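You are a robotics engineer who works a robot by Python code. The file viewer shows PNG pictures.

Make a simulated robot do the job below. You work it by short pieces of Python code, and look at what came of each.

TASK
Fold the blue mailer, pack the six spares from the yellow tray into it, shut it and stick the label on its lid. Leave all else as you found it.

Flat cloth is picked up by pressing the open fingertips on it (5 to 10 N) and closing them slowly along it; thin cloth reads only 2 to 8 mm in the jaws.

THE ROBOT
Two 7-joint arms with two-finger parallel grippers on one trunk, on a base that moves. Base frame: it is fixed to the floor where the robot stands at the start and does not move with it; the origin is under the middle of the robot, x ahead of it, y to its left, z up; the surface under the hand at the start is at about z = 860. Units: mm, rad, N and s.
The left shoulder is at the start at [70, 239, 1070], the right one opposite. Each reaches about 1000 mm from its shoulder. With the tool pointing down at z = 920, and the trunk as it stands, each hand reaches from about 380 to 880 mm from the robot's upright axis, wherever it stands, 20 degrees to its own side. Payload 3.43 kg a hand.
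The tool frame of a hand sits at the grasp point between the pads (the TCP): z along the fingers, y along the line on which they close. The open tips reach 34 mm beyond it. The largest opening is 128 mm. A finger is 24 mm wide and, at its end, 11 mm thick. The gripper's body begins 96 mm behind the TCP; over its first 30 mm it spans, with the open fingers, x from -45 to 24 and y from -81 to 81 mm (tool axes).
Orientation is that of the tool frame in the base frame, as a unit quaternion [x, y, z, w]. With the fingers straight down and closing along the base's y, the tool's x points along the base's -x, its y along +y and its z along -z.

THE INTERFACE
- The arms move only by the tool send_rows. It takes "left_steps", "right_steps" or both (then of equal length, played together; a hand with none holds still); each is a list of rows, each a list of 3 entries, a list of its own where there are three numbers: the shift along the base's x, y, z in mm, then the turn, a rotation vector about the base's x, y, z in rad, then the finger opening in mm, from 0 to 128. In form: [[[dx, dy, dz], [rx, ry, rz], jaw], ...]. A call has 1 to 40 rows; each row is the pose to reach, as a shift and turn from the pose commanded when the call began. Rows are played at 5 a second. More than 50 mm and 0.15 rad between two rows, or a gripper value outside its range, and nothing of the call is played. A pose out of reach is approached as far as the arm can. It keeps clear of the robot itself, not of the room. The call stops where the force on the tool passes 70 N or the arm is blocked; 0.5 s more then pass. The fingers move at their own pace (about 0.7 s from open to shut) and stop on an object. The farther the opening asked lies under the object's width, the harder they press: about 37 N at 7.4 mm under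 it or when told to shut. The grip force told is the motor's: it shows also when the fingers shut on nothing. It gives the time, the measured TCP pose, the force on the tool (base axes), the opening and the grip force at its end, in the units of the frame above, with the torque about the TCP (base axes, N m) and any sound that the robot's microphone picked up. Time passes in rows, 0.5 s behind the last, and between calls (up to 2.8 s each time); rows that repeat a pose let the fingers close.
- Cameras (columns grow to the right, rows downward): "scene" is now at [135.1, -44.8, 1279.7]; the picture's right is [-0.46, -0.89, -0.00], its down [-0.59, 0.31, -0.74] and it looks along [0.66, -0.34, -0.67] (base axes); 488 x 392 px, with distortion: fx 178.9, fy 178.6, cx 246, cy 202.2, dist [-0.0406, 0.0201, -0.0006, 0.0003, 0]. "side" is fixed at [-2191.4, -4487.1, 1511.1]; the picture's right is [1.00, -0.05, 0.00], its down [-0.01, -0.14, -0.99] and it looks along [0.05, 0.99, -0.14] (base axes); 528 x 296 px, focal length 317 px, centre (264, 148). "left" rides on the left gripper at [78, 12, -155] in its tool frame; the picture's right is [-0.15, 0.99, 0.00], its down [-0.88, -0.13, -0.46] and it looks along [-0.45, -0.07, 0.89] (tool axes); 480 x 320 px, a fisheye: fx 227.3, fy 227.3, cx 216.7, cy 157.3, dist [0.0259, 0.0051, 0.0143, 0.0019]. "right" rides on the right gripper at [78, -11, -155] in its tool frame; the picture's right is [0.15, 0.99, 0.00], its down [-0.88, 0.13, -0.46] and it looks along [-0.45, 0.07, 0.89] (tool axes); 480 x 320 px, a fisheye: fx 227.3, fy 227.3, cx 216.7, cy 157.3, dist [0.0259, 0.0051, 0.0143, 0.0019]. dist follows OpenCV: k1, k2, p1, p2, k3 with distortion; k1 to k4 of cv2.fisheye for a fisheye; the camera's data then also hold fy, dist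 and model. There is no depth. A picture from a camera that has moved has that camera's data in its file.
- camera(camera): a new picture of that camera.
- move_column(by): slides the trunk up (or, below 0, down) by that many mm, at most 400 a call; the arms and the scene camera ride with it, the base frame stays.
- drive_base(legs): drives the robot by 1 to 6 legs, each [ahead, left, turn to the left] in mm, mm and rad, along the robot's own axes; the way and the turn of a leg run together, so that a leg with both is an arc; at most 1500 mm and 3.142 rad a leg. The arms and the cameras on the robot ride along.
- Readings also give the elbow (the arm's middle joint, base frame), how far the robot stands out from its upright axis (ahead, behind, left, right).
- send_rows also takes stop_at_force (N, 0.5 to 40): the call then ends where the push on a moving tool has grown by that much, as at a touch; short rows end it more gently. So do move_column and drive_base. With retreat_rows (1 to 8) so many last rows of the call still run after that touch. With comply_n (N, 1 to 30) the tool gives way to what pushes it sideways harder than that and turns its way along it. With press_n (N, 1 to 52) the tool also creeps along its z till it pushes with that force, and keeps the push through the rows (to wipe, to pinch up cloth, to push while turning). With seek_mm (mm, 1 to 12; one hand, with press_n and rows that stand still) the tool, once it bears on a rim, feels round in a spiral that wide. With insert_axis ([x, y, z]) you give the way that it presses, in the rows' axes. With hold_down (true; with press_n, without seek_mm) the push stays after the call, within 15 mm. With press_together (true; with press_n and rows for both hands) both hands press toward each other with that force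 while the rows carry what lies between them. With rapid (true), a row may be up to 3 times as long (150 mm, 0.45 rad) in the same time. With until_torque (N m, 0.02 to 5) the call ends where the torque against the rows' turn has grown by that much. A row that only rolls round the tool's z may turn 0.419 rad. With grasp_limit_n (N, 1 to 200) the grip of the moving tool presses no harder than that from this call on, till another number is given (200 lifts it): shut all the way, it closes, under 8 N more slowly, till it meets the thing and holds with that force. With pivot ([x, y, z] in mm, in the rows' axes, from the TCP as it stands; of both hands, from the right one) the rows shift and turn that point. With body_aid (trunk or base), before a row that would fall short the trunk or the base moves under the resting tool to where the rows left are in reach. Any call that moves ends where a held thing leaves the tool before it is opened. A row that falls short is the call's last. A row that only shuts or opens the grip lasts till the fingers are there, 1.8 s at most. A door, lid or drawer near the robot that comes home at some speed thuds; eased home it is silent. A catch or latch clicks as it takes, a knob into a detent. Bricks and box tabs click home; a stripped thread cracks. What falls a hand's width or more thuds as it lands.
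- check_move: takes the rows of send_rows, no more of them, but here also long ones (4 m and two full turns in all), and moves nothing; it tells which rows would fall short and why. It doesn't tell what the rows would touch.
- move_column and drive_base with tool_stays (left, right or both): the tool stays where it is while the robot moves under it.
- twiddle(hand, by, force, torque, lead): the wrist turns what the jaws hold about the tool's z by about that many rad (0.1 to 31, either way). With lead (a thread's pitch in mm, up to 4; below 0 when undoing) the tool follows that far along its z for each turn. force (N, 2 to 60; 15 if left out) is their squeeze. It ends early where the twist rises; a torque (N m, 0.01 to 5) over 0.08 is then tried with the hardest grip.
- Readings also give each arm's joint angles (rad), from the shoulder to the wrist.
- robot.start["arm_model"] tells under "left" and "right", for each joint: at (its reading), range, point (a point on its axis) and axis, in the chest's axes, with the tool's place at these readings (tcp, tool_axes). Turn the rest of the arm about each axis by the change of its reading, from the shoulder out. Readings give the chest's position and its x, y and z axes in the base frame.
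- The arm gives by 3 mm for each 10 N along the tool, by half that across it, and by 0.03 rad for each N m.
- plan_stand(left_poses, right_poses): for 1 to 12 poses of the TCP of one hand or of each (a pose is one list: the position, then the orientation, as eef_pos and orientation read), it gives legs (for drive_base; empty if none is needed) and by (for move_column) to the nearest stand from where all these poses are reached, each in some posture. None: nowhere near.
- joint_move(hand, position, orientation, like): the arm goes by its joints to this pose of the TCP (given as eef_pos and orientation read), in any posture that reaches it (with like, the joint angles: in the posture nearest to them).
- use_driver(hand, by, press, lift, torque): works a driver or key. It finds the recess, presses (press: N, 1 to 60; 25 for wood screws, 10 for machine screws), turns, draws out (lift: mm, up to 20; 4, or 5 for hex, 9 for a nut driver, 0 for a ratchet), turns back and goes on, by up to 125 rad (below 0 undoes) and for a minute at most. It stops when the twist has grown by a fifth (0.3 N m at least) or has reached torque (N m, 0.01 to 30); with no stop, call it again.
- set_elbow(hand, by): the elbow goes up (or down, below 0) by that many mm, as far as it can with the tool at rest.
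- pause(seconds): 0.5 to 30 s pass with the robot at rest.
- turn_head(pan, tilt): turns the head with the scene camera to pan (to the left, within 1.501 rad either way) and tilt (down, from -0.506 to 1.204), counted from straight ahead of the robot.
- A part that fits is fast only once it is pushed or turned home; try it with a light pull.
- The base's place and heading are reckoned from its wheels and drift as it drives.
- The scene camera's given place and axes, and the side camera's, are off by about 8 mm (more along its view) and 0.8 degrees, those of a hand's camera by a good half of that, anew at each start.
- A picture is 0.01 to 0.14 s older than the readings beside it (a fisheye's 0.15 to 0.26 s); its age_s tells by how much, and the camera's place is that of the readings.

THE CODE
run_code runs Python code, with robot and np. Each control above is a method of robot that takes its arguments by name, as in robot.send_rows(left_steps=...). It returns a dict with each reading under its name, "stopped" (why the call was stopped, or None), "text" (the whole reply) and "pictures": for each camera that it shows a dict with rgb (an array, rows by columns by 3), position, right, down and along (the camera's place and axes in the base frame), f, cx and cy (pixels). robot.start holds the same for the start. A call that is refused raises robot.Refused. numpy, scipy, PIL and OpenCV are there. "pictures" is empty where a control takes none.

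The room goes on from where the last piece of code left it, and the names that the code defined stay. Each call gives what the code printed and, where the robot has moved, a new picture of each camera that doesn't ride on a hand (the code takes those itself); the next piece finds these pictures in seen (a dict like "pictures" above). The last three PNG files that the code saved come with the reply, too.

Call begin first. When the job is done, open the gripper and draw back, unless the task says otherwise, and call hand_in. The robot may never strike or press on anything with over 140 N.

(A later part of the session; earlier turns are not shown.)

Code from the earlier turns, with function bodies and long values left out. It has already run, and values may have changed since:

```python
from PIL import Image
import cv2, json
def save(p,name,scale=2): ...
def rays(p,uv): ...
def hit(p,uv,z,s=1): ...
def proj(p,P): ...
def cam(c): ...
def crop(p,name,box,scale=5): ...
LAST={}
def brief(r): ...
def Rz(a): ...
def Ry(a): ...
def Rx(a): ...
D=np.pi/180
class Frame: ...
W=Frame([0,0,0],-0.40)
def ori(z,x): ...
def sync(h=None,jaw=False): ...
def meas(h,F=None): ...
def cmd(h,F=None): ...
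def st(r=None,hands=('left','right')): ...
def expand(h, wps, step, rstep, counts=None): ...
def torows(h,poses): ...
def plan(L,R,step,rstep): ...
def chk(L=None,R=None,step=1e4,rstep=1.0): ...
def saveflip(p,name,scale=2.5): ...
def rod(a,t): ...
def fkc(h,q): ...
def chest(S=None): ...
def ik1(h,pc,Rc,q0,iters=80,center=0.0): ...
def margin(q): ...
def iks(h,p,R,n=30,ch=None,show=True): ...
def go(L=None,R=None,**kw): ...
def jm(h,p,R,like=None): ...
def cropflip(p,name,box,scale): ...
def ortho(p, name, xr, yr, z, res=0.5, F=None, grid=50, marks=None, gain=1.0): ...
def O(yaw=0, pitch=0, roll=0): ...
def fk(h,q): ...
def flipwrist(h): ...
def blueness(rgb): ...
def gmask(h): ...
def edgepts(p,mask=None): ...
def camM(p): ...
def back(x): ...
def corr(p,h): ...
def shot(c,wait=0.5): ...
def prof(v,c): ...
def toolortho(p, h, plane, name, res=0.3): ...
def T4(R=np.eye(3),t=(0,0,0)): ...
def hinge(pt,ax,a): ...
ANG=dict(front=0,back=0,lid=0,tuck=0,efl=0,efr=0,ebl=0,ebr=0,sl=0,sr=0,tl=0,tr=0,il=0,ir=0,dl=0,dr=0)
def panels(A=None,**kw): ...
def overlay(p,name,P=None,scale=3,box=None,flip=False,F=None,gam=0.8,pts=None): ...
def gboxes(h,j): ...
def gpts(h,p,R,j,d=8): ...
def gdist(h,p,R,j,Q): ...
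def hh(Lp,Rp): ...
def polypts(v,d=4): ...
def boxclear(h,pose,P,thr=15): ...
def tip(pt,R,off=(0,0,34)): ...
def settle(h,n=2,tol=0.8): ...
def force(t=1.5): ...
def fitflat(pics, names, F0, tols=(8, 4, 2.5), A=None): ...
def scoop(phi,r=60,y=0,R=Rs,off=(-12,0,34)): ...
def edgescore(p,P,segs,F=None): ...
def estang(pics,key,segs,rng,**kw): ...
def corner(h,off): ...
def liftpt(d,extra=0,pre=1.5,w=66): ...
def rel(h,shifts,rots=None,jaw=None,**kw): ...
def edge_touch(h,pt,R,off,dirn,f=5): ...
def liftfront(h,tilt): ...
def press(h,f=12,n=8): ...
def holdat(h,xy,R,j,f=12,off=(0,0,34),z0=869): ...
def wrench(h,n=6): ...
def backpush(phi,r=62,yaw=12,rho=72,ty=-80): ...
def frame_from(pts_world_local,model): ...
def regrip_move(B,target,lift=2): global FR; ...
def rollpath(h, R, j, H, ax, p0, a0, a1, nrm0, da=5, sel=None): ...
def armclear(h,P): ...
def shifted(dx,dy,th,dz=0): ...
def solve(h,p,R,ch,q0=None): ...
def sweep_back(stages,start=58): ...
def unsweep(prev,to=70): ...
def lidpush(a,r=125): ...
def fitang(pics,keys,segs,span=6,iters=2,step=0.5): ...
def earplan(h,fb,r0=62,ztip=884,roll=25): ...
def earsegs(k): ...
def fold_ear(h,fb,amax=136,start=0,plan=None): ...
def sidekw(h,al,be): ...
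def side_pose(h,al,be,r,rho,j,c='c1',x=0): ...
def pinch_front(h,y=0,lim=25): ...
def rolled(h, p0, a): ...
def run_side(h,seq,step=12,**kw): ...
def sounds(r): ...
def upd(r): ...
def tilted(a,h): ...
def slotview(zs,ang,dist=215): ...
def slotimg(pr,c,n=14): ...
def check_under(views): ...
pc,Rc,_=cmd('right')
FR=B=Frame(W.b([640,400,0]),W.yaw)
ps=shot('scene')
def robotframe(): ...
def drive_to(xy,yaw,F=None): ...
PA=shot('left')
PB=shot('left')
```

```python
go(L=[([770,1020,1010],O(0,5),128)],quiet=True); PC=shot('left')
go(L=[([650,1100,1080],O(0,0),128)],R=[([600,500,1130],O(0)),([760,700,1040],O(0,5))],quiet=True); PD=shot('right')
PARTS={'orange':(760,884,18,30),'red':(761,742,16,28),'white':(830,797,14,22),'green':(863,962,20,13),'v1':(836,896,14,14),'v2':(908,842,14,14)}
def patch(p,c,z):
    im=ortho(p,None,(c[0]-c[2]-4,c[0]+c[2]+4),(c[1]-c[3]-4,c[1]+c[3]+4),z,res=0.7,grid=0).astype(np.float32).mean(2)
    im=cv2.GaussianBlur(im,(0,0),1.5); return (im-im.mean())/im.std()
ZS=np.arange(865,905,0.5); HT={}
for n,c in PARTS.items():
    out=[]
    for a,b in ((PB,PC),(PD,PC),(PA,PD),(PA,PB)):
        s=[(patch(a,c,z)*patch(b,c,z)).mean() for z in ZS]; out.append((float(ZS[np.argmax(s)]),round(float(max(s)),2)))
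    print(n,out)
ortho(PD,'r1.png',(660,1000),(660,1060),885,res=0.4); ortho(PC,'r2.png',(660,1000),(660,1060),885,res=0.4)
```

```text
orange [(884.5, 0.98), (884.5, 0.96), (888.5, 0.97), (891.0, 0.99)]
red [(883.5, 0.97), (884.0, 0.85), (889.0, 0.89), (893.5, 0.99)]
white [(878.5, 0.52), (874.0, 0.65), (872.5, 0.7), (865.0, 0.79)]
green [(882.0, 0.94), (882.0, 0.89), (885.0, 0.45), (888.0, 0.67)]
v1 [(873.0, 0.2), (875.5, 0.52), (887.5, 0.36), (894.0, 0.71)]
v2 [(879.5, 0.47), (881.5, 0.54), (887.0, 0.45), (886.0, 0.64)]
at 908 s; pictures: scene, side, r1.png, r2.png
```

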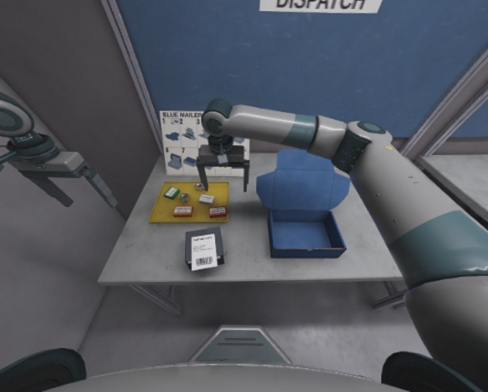

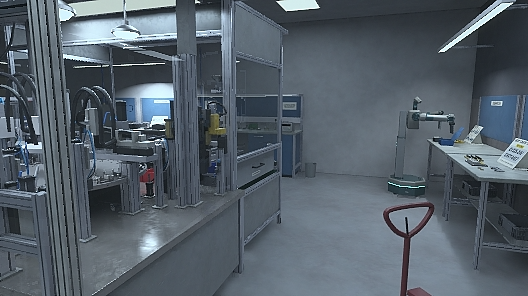

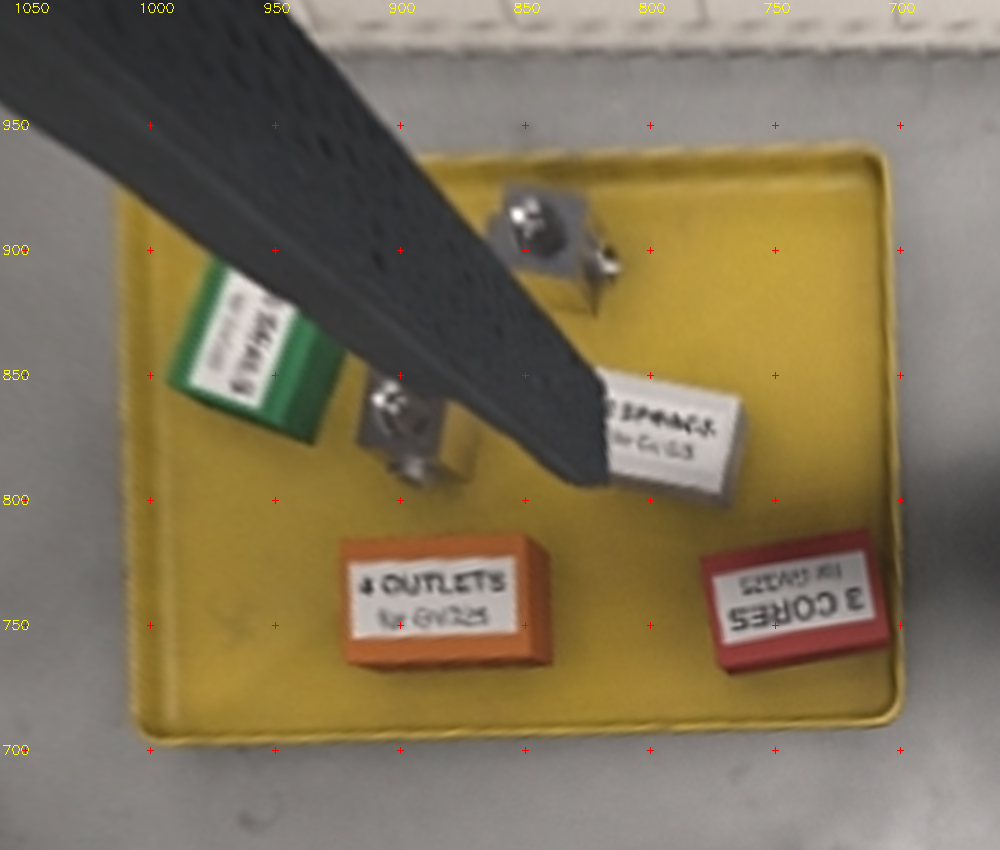

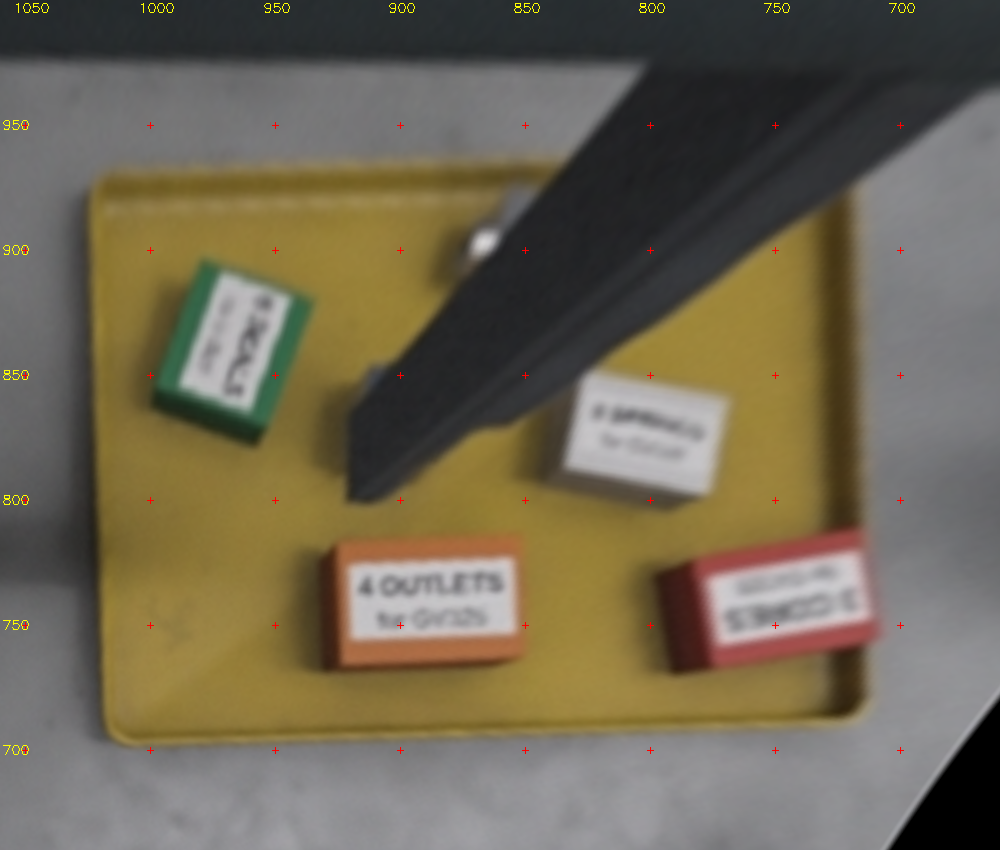

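```python
go(R=[([660,560,1120],O(0,0)),([630,400,1090],O(0,0))],quiet=True)
pr=shot('right'); FR=B
ortho(pr,'r1.png',(-120,120),(-160,160),937.5,res=0.3,grid=20,marks=[[(-80.7,-122.3),(-80.7,122.3),(80.7,122.3),(80.7,-122.3),(-80.7,-122.3)]])
```

```text
at 912 s; pictures: scene, side, r1.png
```

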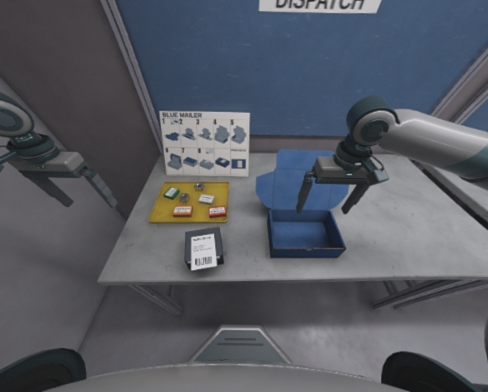

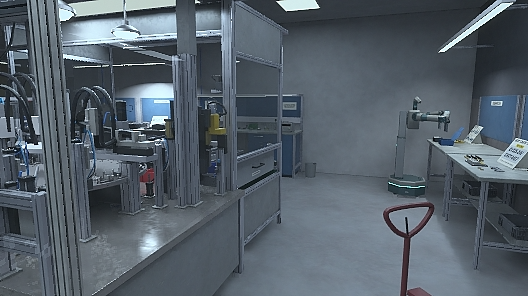

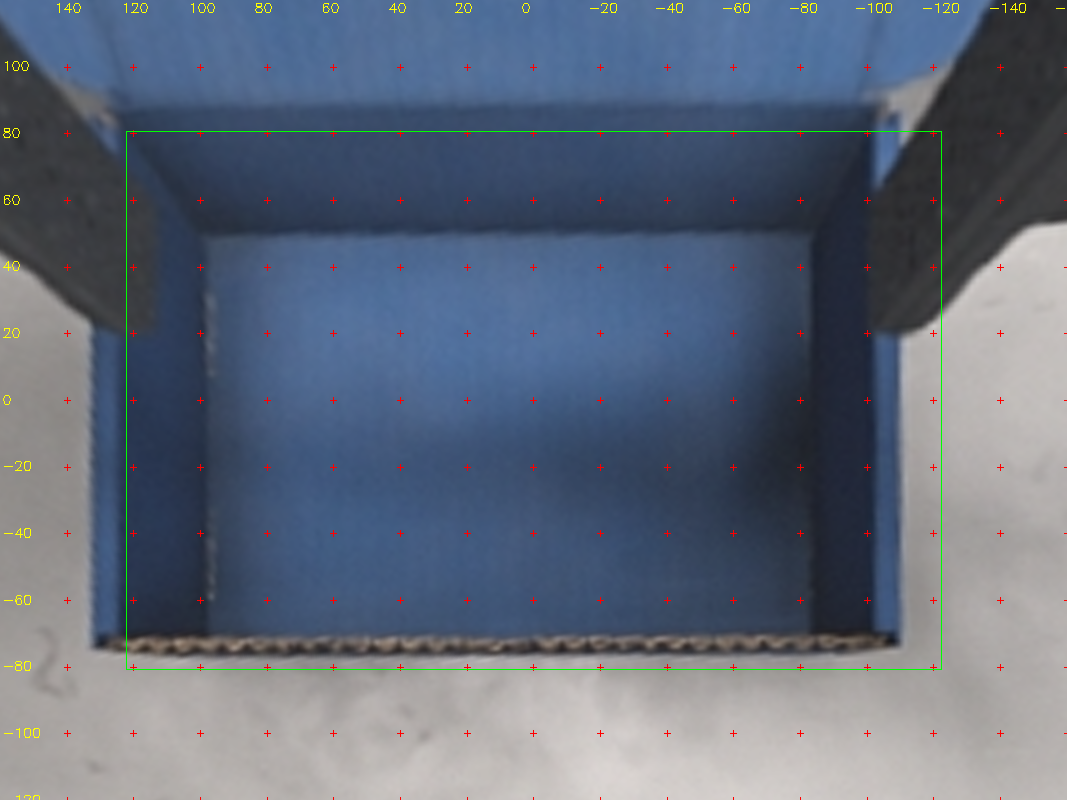

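```python
B=Frame(B.b([7.5,11.2,0]),B.yaw+0.3*D); FR=W
go(R=[([560,100,1100],O(0,0))],quiet=True)
#          x    y   top  gripwidth other  yaw    place(x,y,yaw) force
PK={'red':(761,743,884,45,68,-80.9,(32,-50,-90),15),
    'v1':(905,842,889,32,50,-101,(-22,-68,0),25),
    'v2':(833.5,896,889,33,50,-9,(-22,-19,0),25),
    'white':(829,798,879,59,40,-10.8,(-19,24,-90),15),
    'green':(865,964.5,882,54,46,-110,(-19,71,-90),15),
    'orange':(760.7,887,885,74,49,1.7,(46,45,0),15)}
def hover(n,z=965):
    global FR
    FR=W; x,y,top,w,l,yaw,pl_,f=PK[n]; R=O(yaw)
    go(L=[([x,y,1040],R,128),([x,y,z],R,128)],quiet=True); sync('left')
    p=shot('left'); Rm=Rz(yaw*D)
    rect=[np.array([x,y,0])+Rm@np.array([a*l/2,b*w/2,0]) for a,b in ((1,1),(1,-1),(-1,-1),(-1,1),(1,1))]
    ortho(p,'r1.png',(x-75,x+75),(y-75,y+75),top,res=0.2,grid=10,marks=[rect],gain=1.3)
    return p
p=hover('red')
```

```text
at 919 s; pictures: scene, side, r1.png
```

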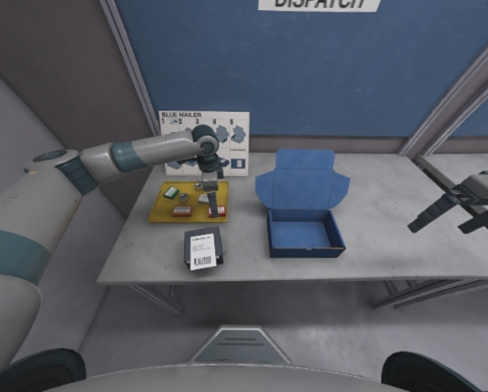

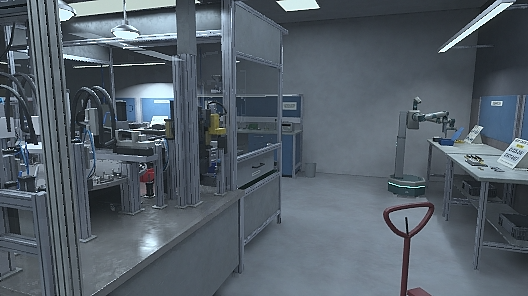

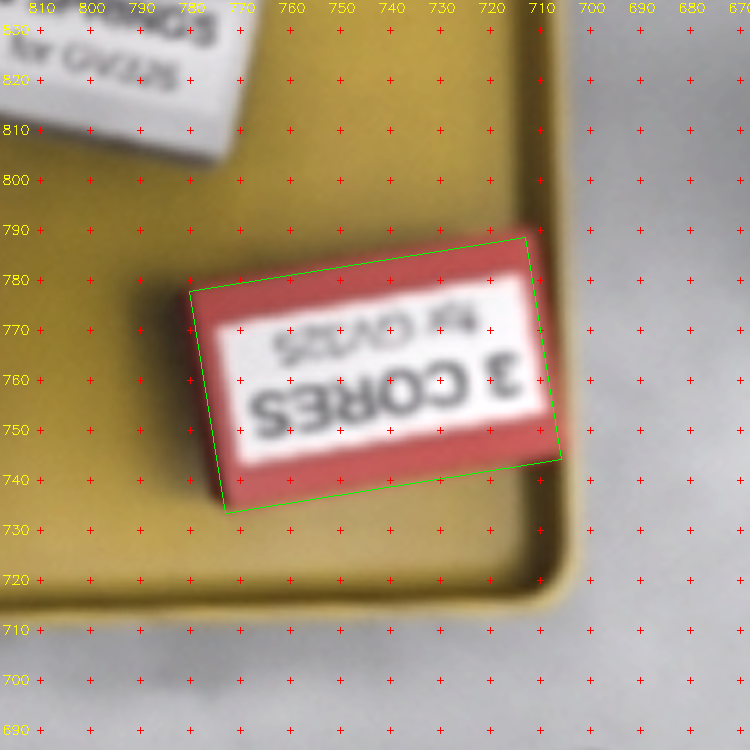

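```python
def pick(n,ztip=868.5,marg=10):
    global FR
    FR=W; x,y,top,w,l,yaw,pl_,f=PK[n]; R=O(yaw)
    go(L=[([x,y,935],R,w+marg)],quiet=True,hold=2); settle('left',2)
    r=go(L=[([x,y,ztip+34],R)],step=4,stop_at_force=5)
    if r['stopped']: raise RuntimeError('touched')
    go(L=[(None,None,0)],hold=5,grasp_limit_n=f)
    zg=meas('left')[0][2]
    go(L=[([x,y,ztip+44],R),([x,y,1015],R)],step=20,quiet=True); sync('left')
    print('held',LAST['left_finger_gap'],force(1)['left']); return zg
def place(n,zg,marg=6):
    global FR
    x,y,top,w,l,yaw,(bx,by,byaw),f=PK[n]; R=O(byaw)
    FR=W; go(L=[([660,720,1020],None)],step=30,quiet=True)
    FR=B; go(L=[([bx-10,by,1020],R),([bx,by,985],R)],step=30,quiet=True)
    go(L=[([bx,by,zg+14],R)],step=15,quiet=True); settle('left',2)
    r=go(L=[([bx,by,zg-7],R)],step=1.2,stop_at_force=2.5)
    g=LAST['left_finger_gap']
    go(L=[(None,None,g+marg+1)],hold=3,quiet=True)
    p=cmd('left')[0]
    go(L=[(p+[0,0,35],R),(p+[0,0,85],R)],step=15,quiet=True); sync('left')
    go(L=[([0,20,1050],O(-60),128)],quiet=True)
    pl=shot('left'); ortho(pl,'r1.png',(-120,120),(-160,160),884,res=0.3,grid=20,gain=1.4)
zg=pick('red'); place('red',zg)
```

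```text
t=924.7 stop=None
 left: p=[759.3 741.7 900.7] cmd=[761.  743.  902.5] z=[ 0. -0. -1.] x=[-0.16  0.99 -0.  ] T=[0.01 0.04 0.02] F=[-0.3  0.6 -0.2] gap=54.3 g=0.1 elb=[ 608.9 1046.3 1155.3]
t=926.7 stop=None
 left: p=[759.2 742.1 901.1] cmd=[761.  743.  902.5] z=[-0.   -0.01 -1.  ] x=[-0.16  0.99 -0.01] T=[ 0.04 -0.04  0.01] F=[ 1.1 -1.7  0.7] gap=45.6 g=14.9 elb=[ 606.5 1045.  1153.5]
held 45.6 [ 0.   0.  -1.1]
t=939.2 stop=stopped in row 15 (left hand): the force on the tool changed by as much as was asked; the commanded pose now lies on the row's line, as far along as the tool got
 left: p=[ 31.5 -50.6 899.9] cmd=[ 31.5 -50.6 899.9] z=[ 0.01  0.   -1.  ] x=[-0.  1.  0.] T=[ 0.01 -0.03  0.01] F=[-0.1 -0.2 -1.1] gap=45.6 g=14.1 elb=[ -39.6  282.8 1165.3]
at 944 s; pictures: scene, side, r1.png
```

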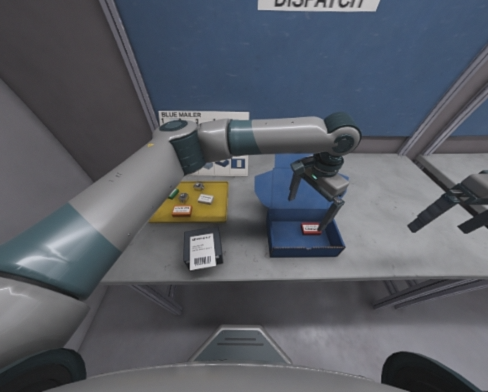

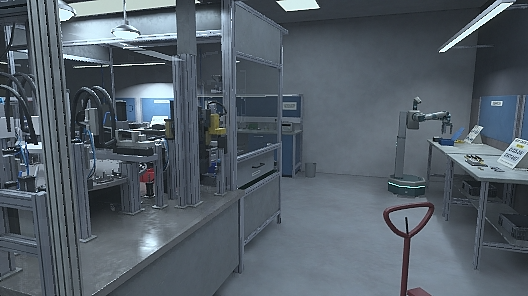

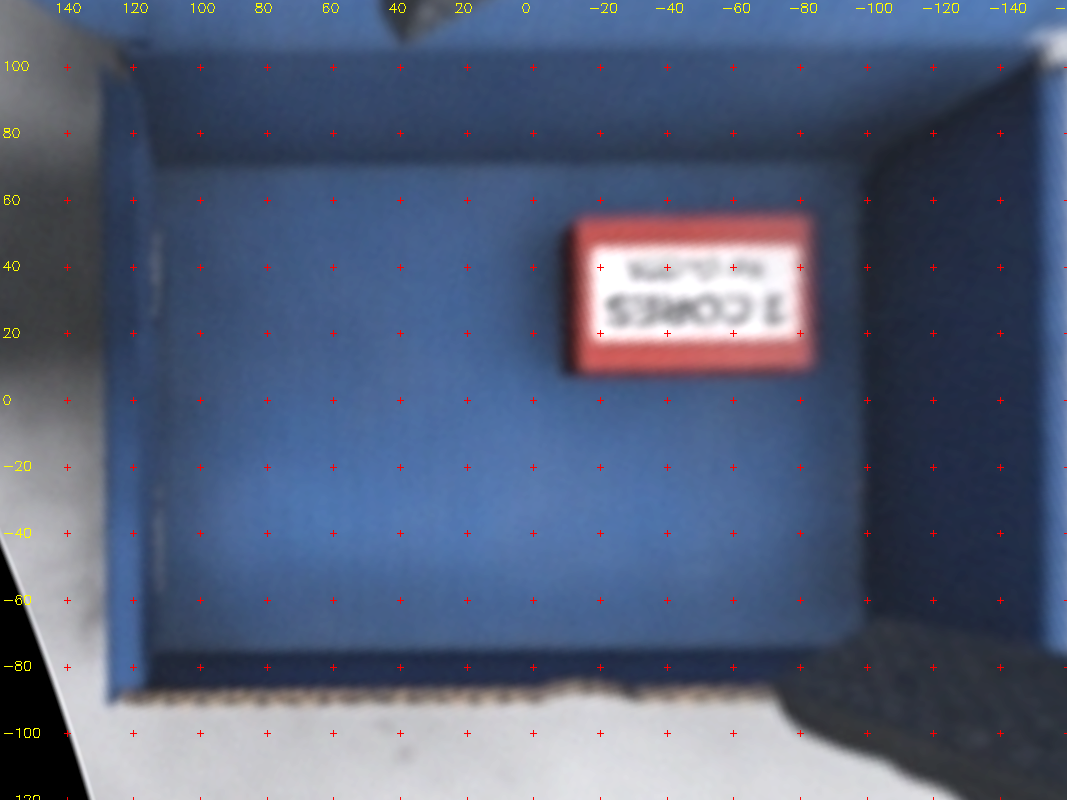

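```python
def back_to_tray():
    global FR
    FR=W; go(L=[([660,720,1050],None)],quiet=True)
back_to_tray(); p=hover('v1')
x,y,top,w,l,yaw,pl_,f=PK['v2']; Rm=Rz(yaw*D)
rect=[np.array([x,y,0])+Rm@np.array([a*l/2,b*w/2,0]) for a,b in ((1,1),(1,-1),(-1,-1),(-1,1),(1,1))]
```

```text
at 950 s; pictures: scene, side, r1.png
```

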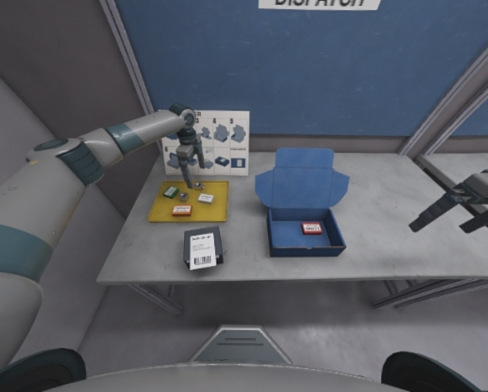

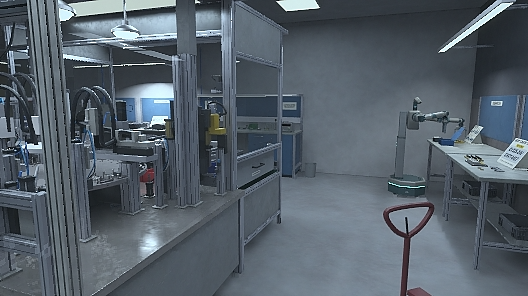

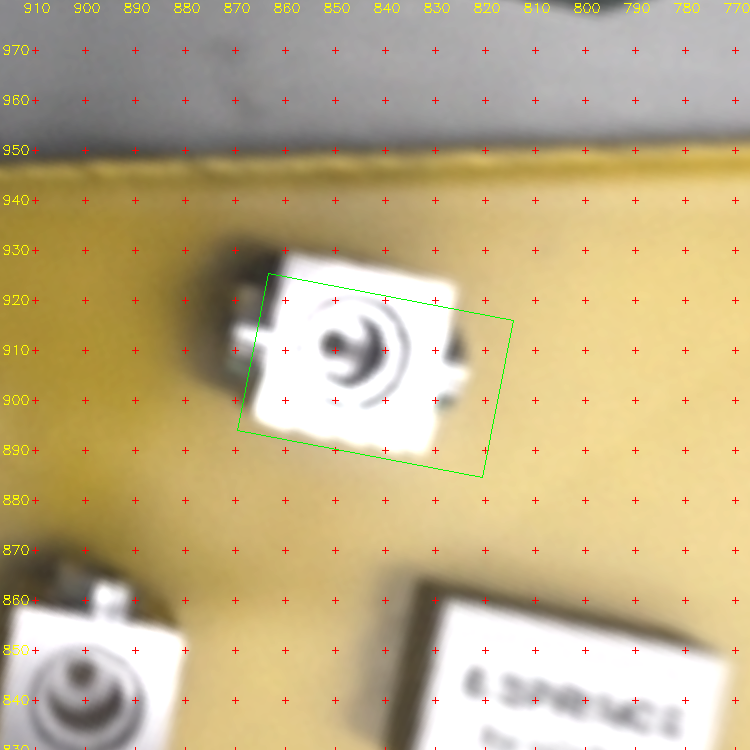

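```python
PK['v1']=(908.5,844,885,34,50,-101,(-22,-68,0),25)
PK['v2']=(835.5,897,885,34,50,-9,(-22,-18,0),25)
zg=pick('v1'); place('v1',zg)
import shutil; shutil.copy('r1.png','r2.png')
back_to_tray(); p=hover('v2')
```

```text
t=955.4 stop=None
 left: p=[908.7 842.7 904.1] cmd=[908.5 844.  902.5] z=[ 0.  0. -1.] x=[0.19 0.98 0.  ] T=[-0.01  0.04  0.02] F=[0.4 0.2 1. ] gap=43.5 g=0.0 elb=[ 621.3 1024.6 1176.2]
t=957.1 stop=None
 left: p=[909.1 842.4 904.2] cmd=[908.5 844.  902.5] z=[-0. -0. -1.] x=[ 0.19  0.98 -0.  ] T=[-0.01 -0.04  0.03] F=[-0.2  1.   0.5] gap=33.9 g=23.4 elb=[ 621.3 1024.6 1176.2]
held 33.9 [-0.1  0.2 -2.2]
t=972.6 stop=stopped in row 17 (left hand): the force on the tool changed by as much as was asked; the commanded pose now lies on the row's line, as far along as the tool got
 left: p=[-22.  -66.6 901.5] cmd=[-22.  -66.6 901.5] z=[-0.    0.01 -1.  ] x=[-1.  0.  0.] T=[-0.01 -0.02  0.02] F=[-0.3  0.4 -2.1] gap=33.9 g=23.2 elb=[ -46.   269.4 1162.2]
at 984 s; pictures: scene, side, r2.png, r1.png
```

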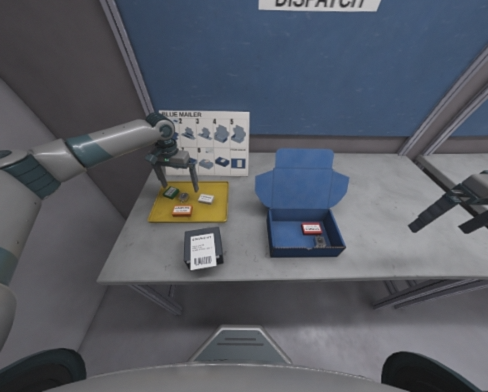

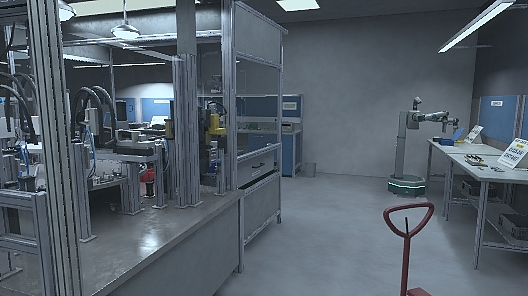

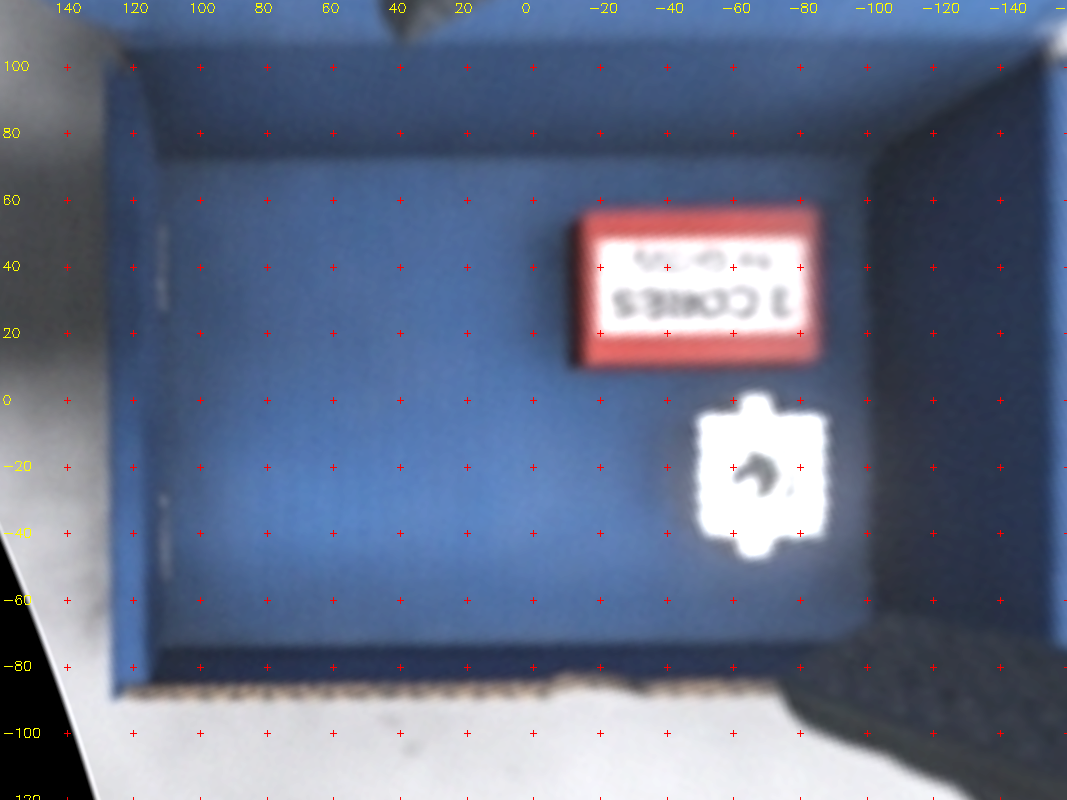

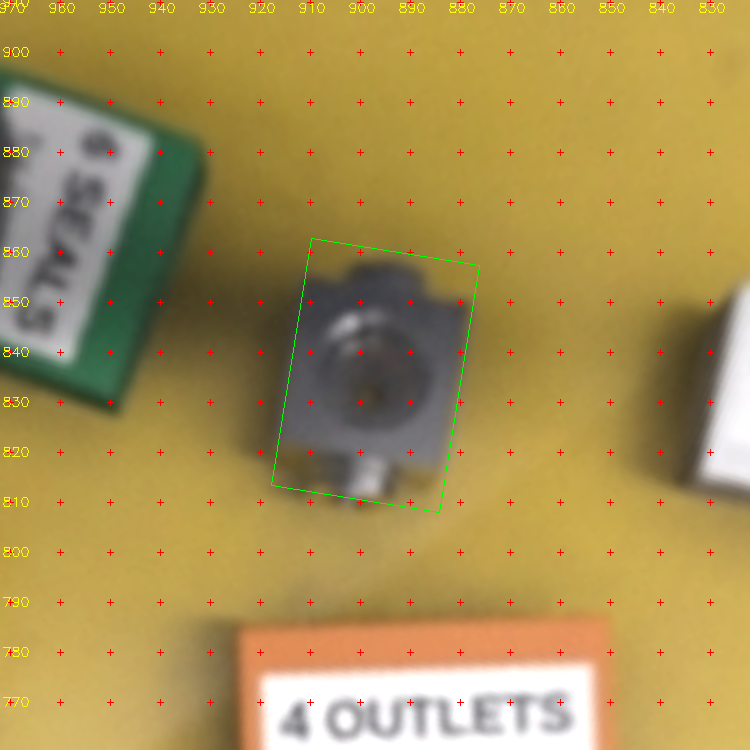

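```python
PK['v2']=(835.5,897,885,34,50,-9,(-22,-16,0),25)
zg=pick('v2'); place('v2',zg,marg=5)
shutil.copy('r1.png','r2.png')
back_to_tray(); p=hover('white')
```

```text
t=989.2 stop=None
 left: p=[838.1 898.3 902.4] cmd=[835.5 897.  902.5] z=[ 0.  0. -1.] x=[-0.99  0.16 -0.  ] T=[ 0.02  0.01 -0.01] F=[-0.6 -0.3 -0.5] gap=43.8 g=0.1 elb=[ 573.7 1115.5 1175.2]
t=991.0 stop=None
 left: p=[838.1 898.6 902.7] cmd=[835.5 897.  902.5] z=[ 0. -0. -1.] x=[-0.99  0.16 -0.  ] T=[0.05 0.06 0.03] F=[-1.   0.3  1.6] gap=33.8 g=23.3 elb=[ 573.4 1115.8 1172.2]
held 33.8 [-0.  0. -2.]
t=1005.5 stop=stopped in row 15 (left hand): the force on the tool changed by as much as was asked; the commanded pose now lies on the row's line, as far along as the tool got
 left: p=[-21.9 -15.6 902.6] cmd=[-21.9 -15.6 902.6] z=[-0. -0. -1.] x=[-1.  0.  0.] T=[-0.01 -0.01  0.  ] F=[ 0.  -0.9 -1.5] gap=33.8 g=23.0 elb=[ -27.9  324.2 1150.8]
at 1016 s; pictures: scene, side, r2.png, r1.png
```

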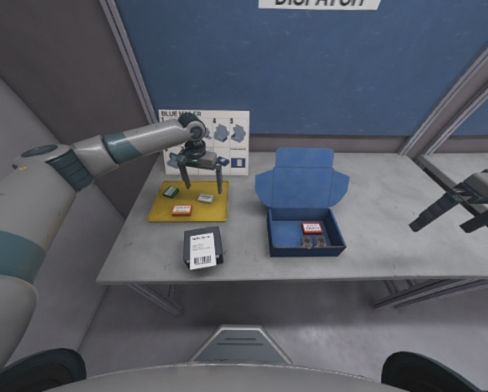

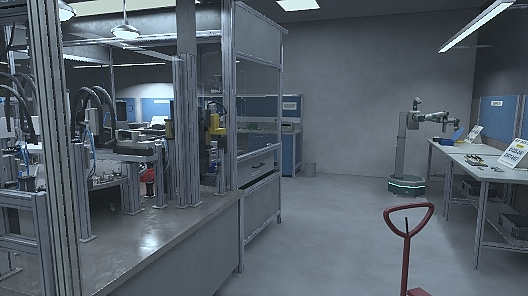

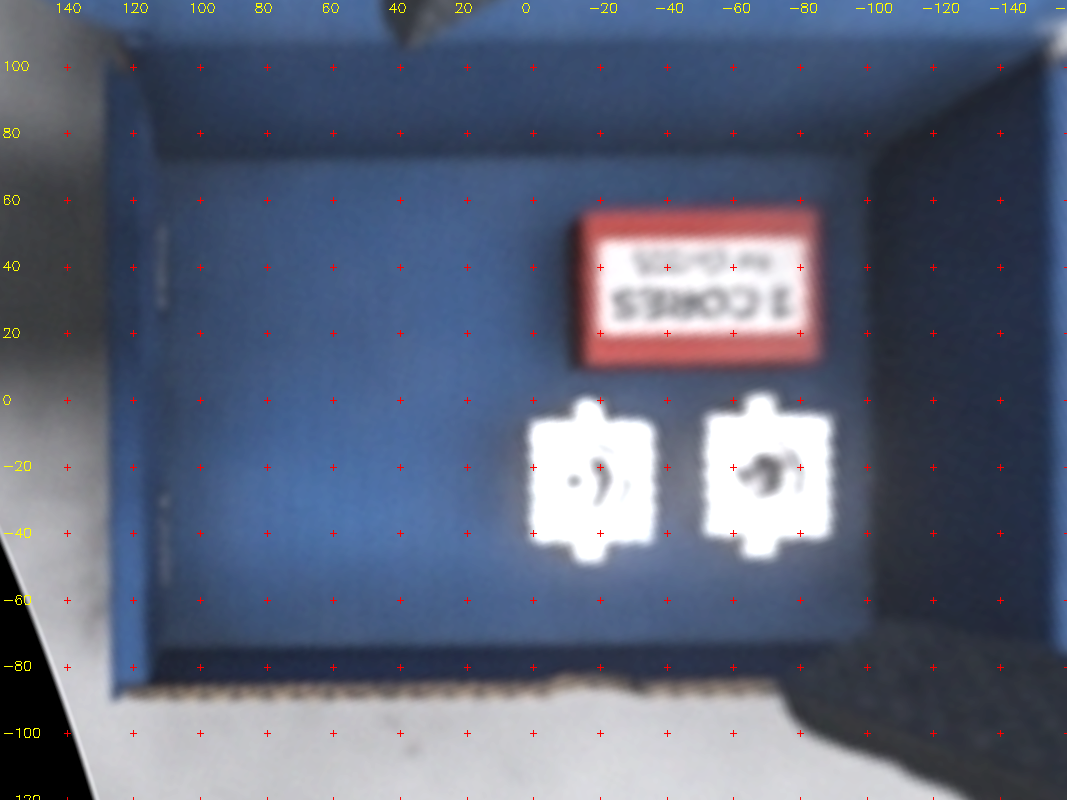

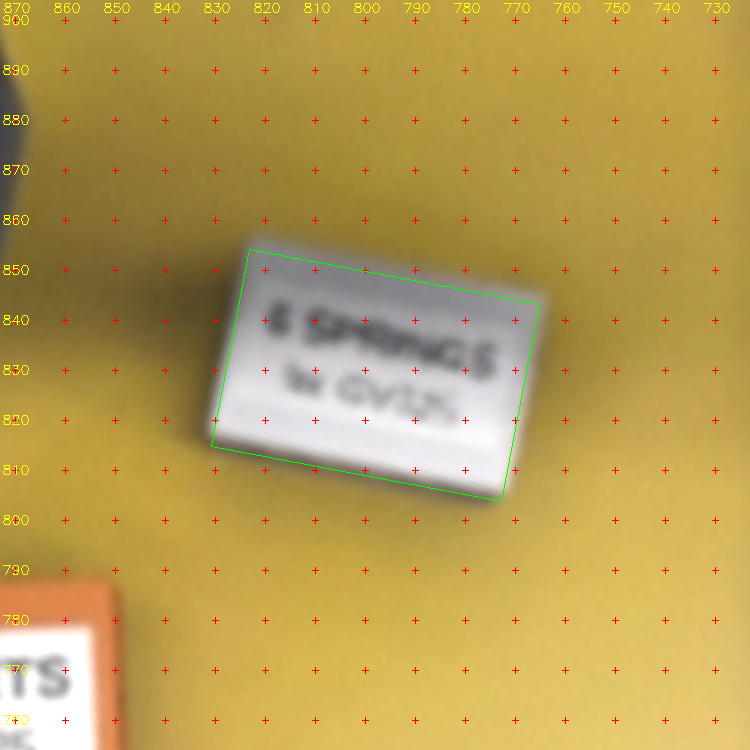

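```python
PK['white']=(830.3,797.5,879,60,40,-10.8,(-19,24.5,-90),15)
zg=pick('white',ztip=867.5); place('white',zg)
shutil.copy('r1.png','r2.png')
back_to_tray(); p=hover('green')
```

```text
t=1021.3 stop=None
 left: p=[827.8 797.4 900.8] cmd=[830.3 797.5 901.5] z=[-0.01 -0.   -1.  ] x=[-0.98  0.19  0.01] T=[-0.    0.01  0.  ] F=[0.4 0.3 1.1] gap=70.0 g=0.1 elb=[ 607.4 1057.5 1163.2]
t=1023.2 stop=None
 left: p=[827.9 797.3 901. ] cmd=[830.3 797.5 901.5] z=[-0.01 -0.   -1.  ] x=[-0.98  0.19  0.01] T=[-0.02 -0.01  0.01] F=[-0.3  0.5 -0.3] gap=59.3 g=13.5 elb=[ 604.8 1059.  1165.7]
held 59.3 [-0.2 -0.1 -0.1]
t=1037.7 stop=stopped in row 16 (left hand): the force on the tool changed by as much as was asked; the commanded pose now lies on the row's line, as far along as the tool got
 left: p=[-19.8  24.7 901.4] cmd=[-19.8  24.7 901.4] z=[-0.   -0.01 -1.  ] x=[-0.    1.   -0.01] T=[-0.02 -0.04 -0.01] F=[-0.  -0.4  0.7] gap=59.3 g=13.5 elb=[ -12.2  365.9 1156.4]
at 1048 s; pictures: scene, side, r2.png, r1.png
```

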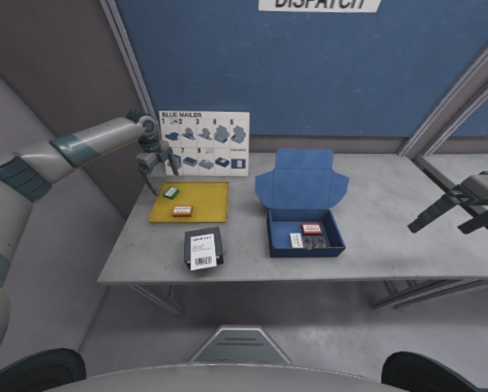

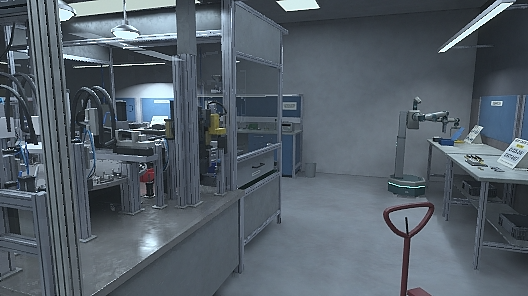

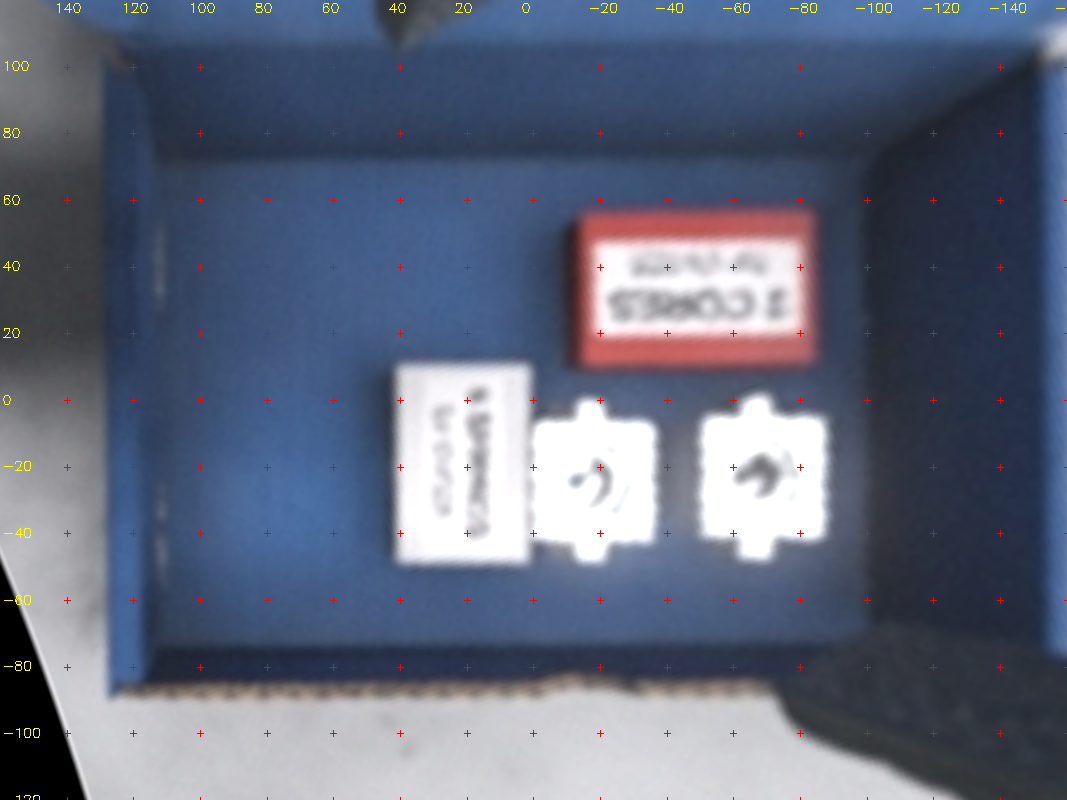

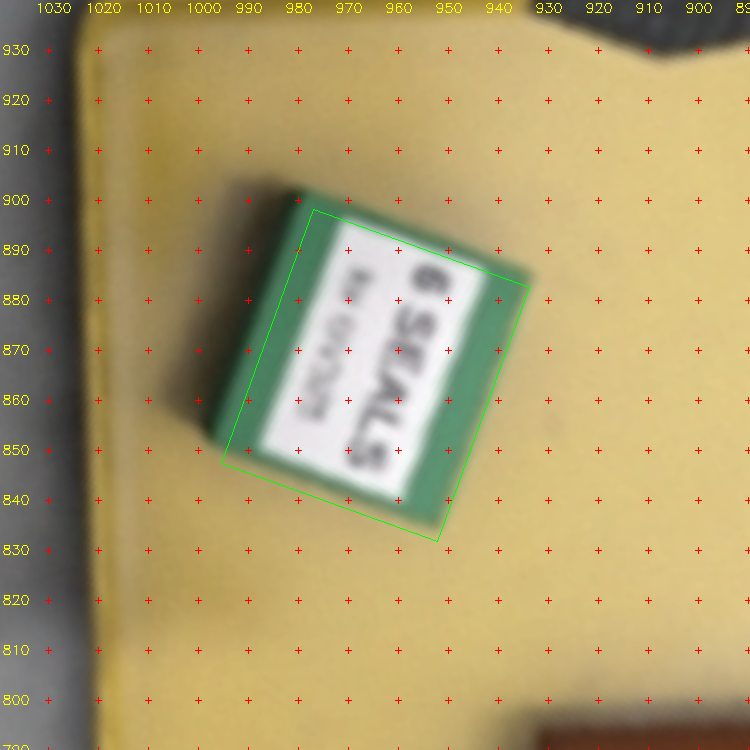

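```python
PK['green']=(868,965,882,55,47,-110,(-19,70,-90),15)
zg=pick('green'); place('green',zg)
shutil.copy('r1.png','r2.png')
back_to_tray(); p=hover('orange')
```

```text
t=1053.0 stop=None
 left: p=[867.3 965.8 901.5] cmd=[868.  965.  902.5] z=[-0.  0. -1.] x=[ 0.35  0.94 -0.  ] T=[ 0.03 -0.01  0.01] F=[ 0.1 -0.6 -0.2] gap=65.0 g=0.0 elb=[ 571.9 1126.5 1177.7]
t=1055.1 stop=None
 left: p=[866.6 966.  901.6] cmd=[868.  965.  902.5] z=[ 0.  0. -1.] x=[0.35 0.94 0.  ] T=[-0.03 -0.02  0.03] F=[0.3 1.8 0.9] gap=54.7 g=12.6 elb=[ 566.  1125.1 1177.3]
held 54.7 [ 0.1  0.1 -0.5]
t=1070.0 stop=stopped in row 16 (left hand): the force on the tool changed by as much as was asked; the commanded pose now lies on the row's line, as far along as the tool got
 left: p=[-18.3  68.8 899.9] cmd=[-18.3  68.8 899.9] z=[ 0.   -0.01 -1.  ] x=[-0.    1.   -0.01] T=[ 0.02  0.02 -0.02] F=[ 0.1 -0.3 -0.6] gap=54.7 g=12.8 elb=[  -9.8  412.1 1141.5]
at 1081 s; pictures: scene, side, r2.png, r1.png
```

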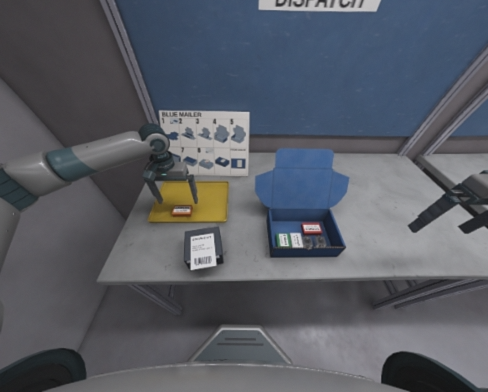

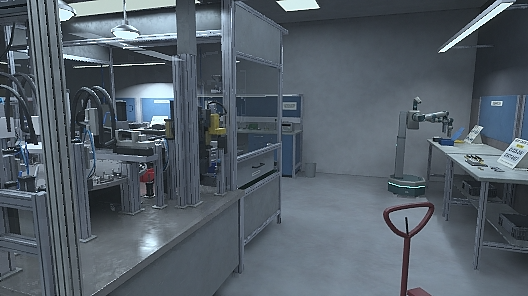

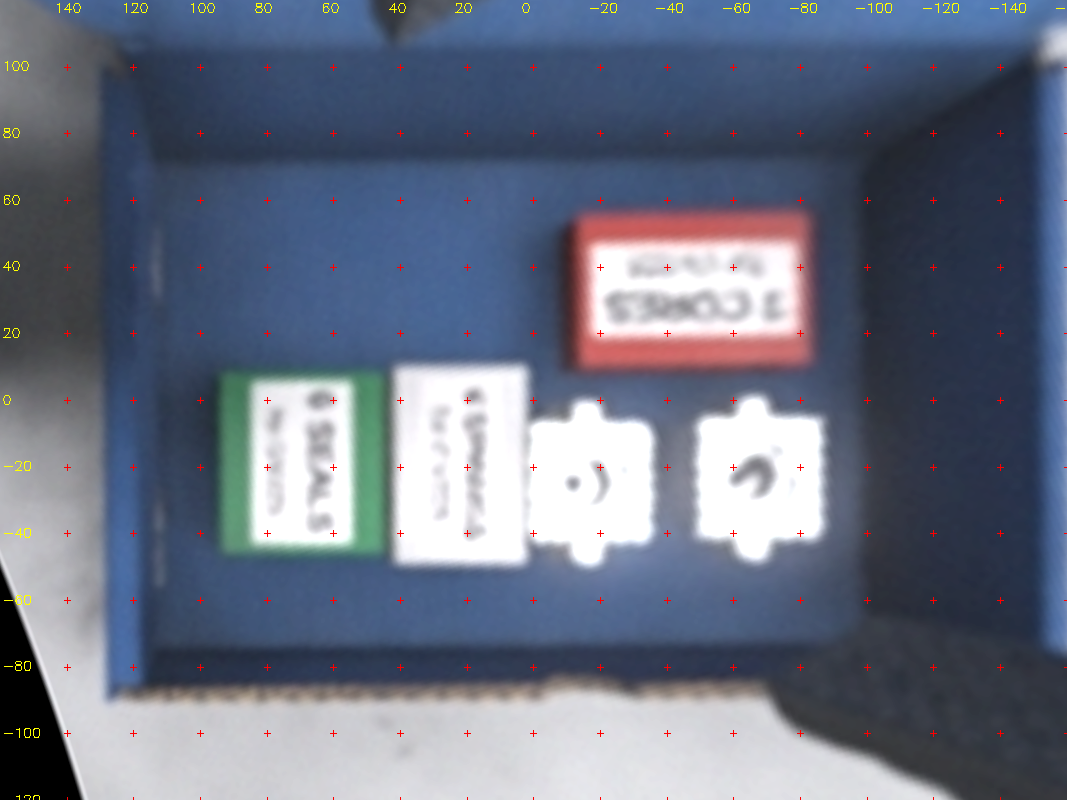

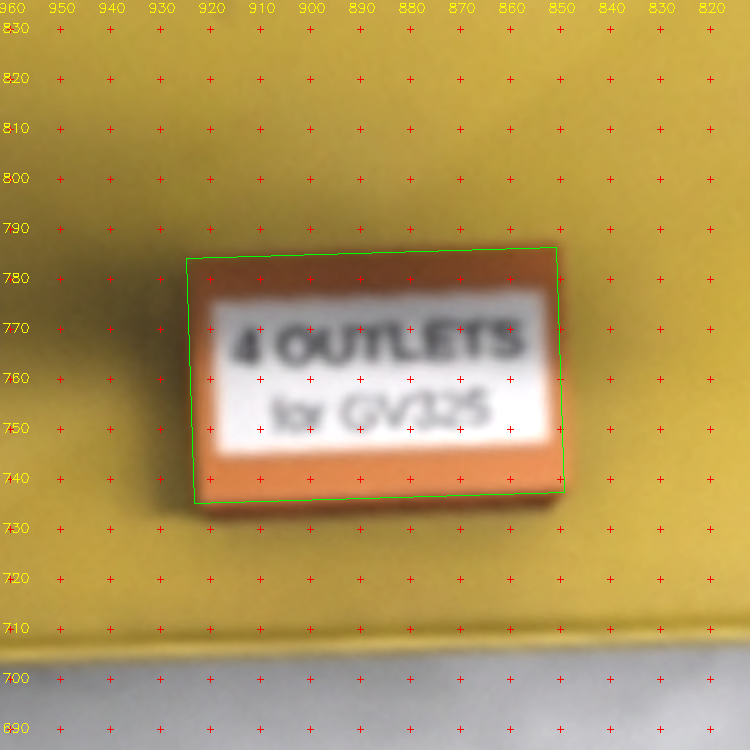

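```python
print(PK['orange'])
st()
print(ANG)
```

```text
(760.7, 887, 885, 74, 49, 1.7, (46, 45, 0), 15)
t=1080.7 stop=None
 left: p=[762.9 887.7 963.9] cmd=[763.  887.7 963.8] z=[ 0. -0. -1.] x=[-1.   -0.03 -0.  ] T=[ 0.03 -0.02  0.02] F=[-0.4  0.3  0.5] gap=128.1 g=0.1 elb=[ 549.  1156.  1194.1]
 right: p=[ 560.    98.8 1099.7] cmd=[ 560.  100. 1100.] z=[ 0.  0. -1.] x=[-1.  0. -0.] T=[-0.01 -0.01  0.  ] F=[ 0.3 -0.1 -0.6] gap=127.7 g=0.2 elb=[ 253.9  -31.5 1274.7]
{'front': 90, 'back': 88.5, 'lid': -31.5, 'tuck': 0, 'efl': 90, 'efr': 90, 'ebl': 90, 'ebr': 90, 'sl': 90, 'sr': 90, 'tl': 90.0, 'tr': 90.0, 'il': 90.0, 'ir': 90.0, 'dl': 0, 'dr': 0}
at 1081 s; pictures: none, as the robot has not moved
```

```python
zg=pick('orange'); print(zg); place('orange',zg); st()
```

```text
t=1085.7 stop=None
 left: p=[760.1 887.5 904.6] cmd=[760.7 887.  902.5] z=[ 0.    0.01 -1.  ] x=[-1.   -0.03 -0.  ] T=[0.02 0.04 0.  ] F=[-0.8  0.8  0.4] gap=83.7 g=0.0 elb=[ 544.3 1146.2 1170.1]
t=1087.7 stop=None
 left: p=[759.9 887.5 904.7] cmd=[760.7 887.  902.5] z=[ 0.    0.01 -1.  ] x=[-1.   -0.03 -0.  ] T=[ 0.07  0.04 -0.03] F=[ 0.9 -0.6  1.3] gap=74.7 g=14.7 elb=[ 545.  1149.2 1169. ]
held 74.7 [-0.  -0.1 -0.4]
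904.7
t=1101.8 stop=stopped in row 17 (left hand): the force on the tool changed by as much as was asked; the commanded pose now lies on the row's line, as far along as the tool got
 left: p=[ 47.9  45.3 903. ] cmd=[ 47.9  45.3 903. ] z=[-0.  0. -1.] x=[-1. -0.  0.] T=[ 0.03  0.03 -0.01] F=[-0.9 -1.7  0.8] gap=74.7 g=14.2 elb=[ -11.4  380.9 1154.5]
t=1107.5 stop=None
 left: p=[  -0.1   19.4 1050. ] cmd=[  -0.   20. 1050.] z=[ 0.  0. -1.] x=[-0.5   0.86  0.  ] T=[0.   0.   0.01] F=[-0.7  0.3  0. ] gap=128.1 g=0.0 elb=[   0.6  360.9 1246.7]
 right: p=[ -89.1 -312.2 1099.6] cmd=[ -89.1 -310.7 1100. ] z=[ 0.  0. -1.] x=[-1.    0.01 -0.  ] T=[-0.   -0.07 -0.01] F=[ 0.3  0.  -0.7] gap=127.7 g=0.0 elb=[-397.8 -440.2 1271.8]
at 1107 s; pictures: scene, side, r1.png
```

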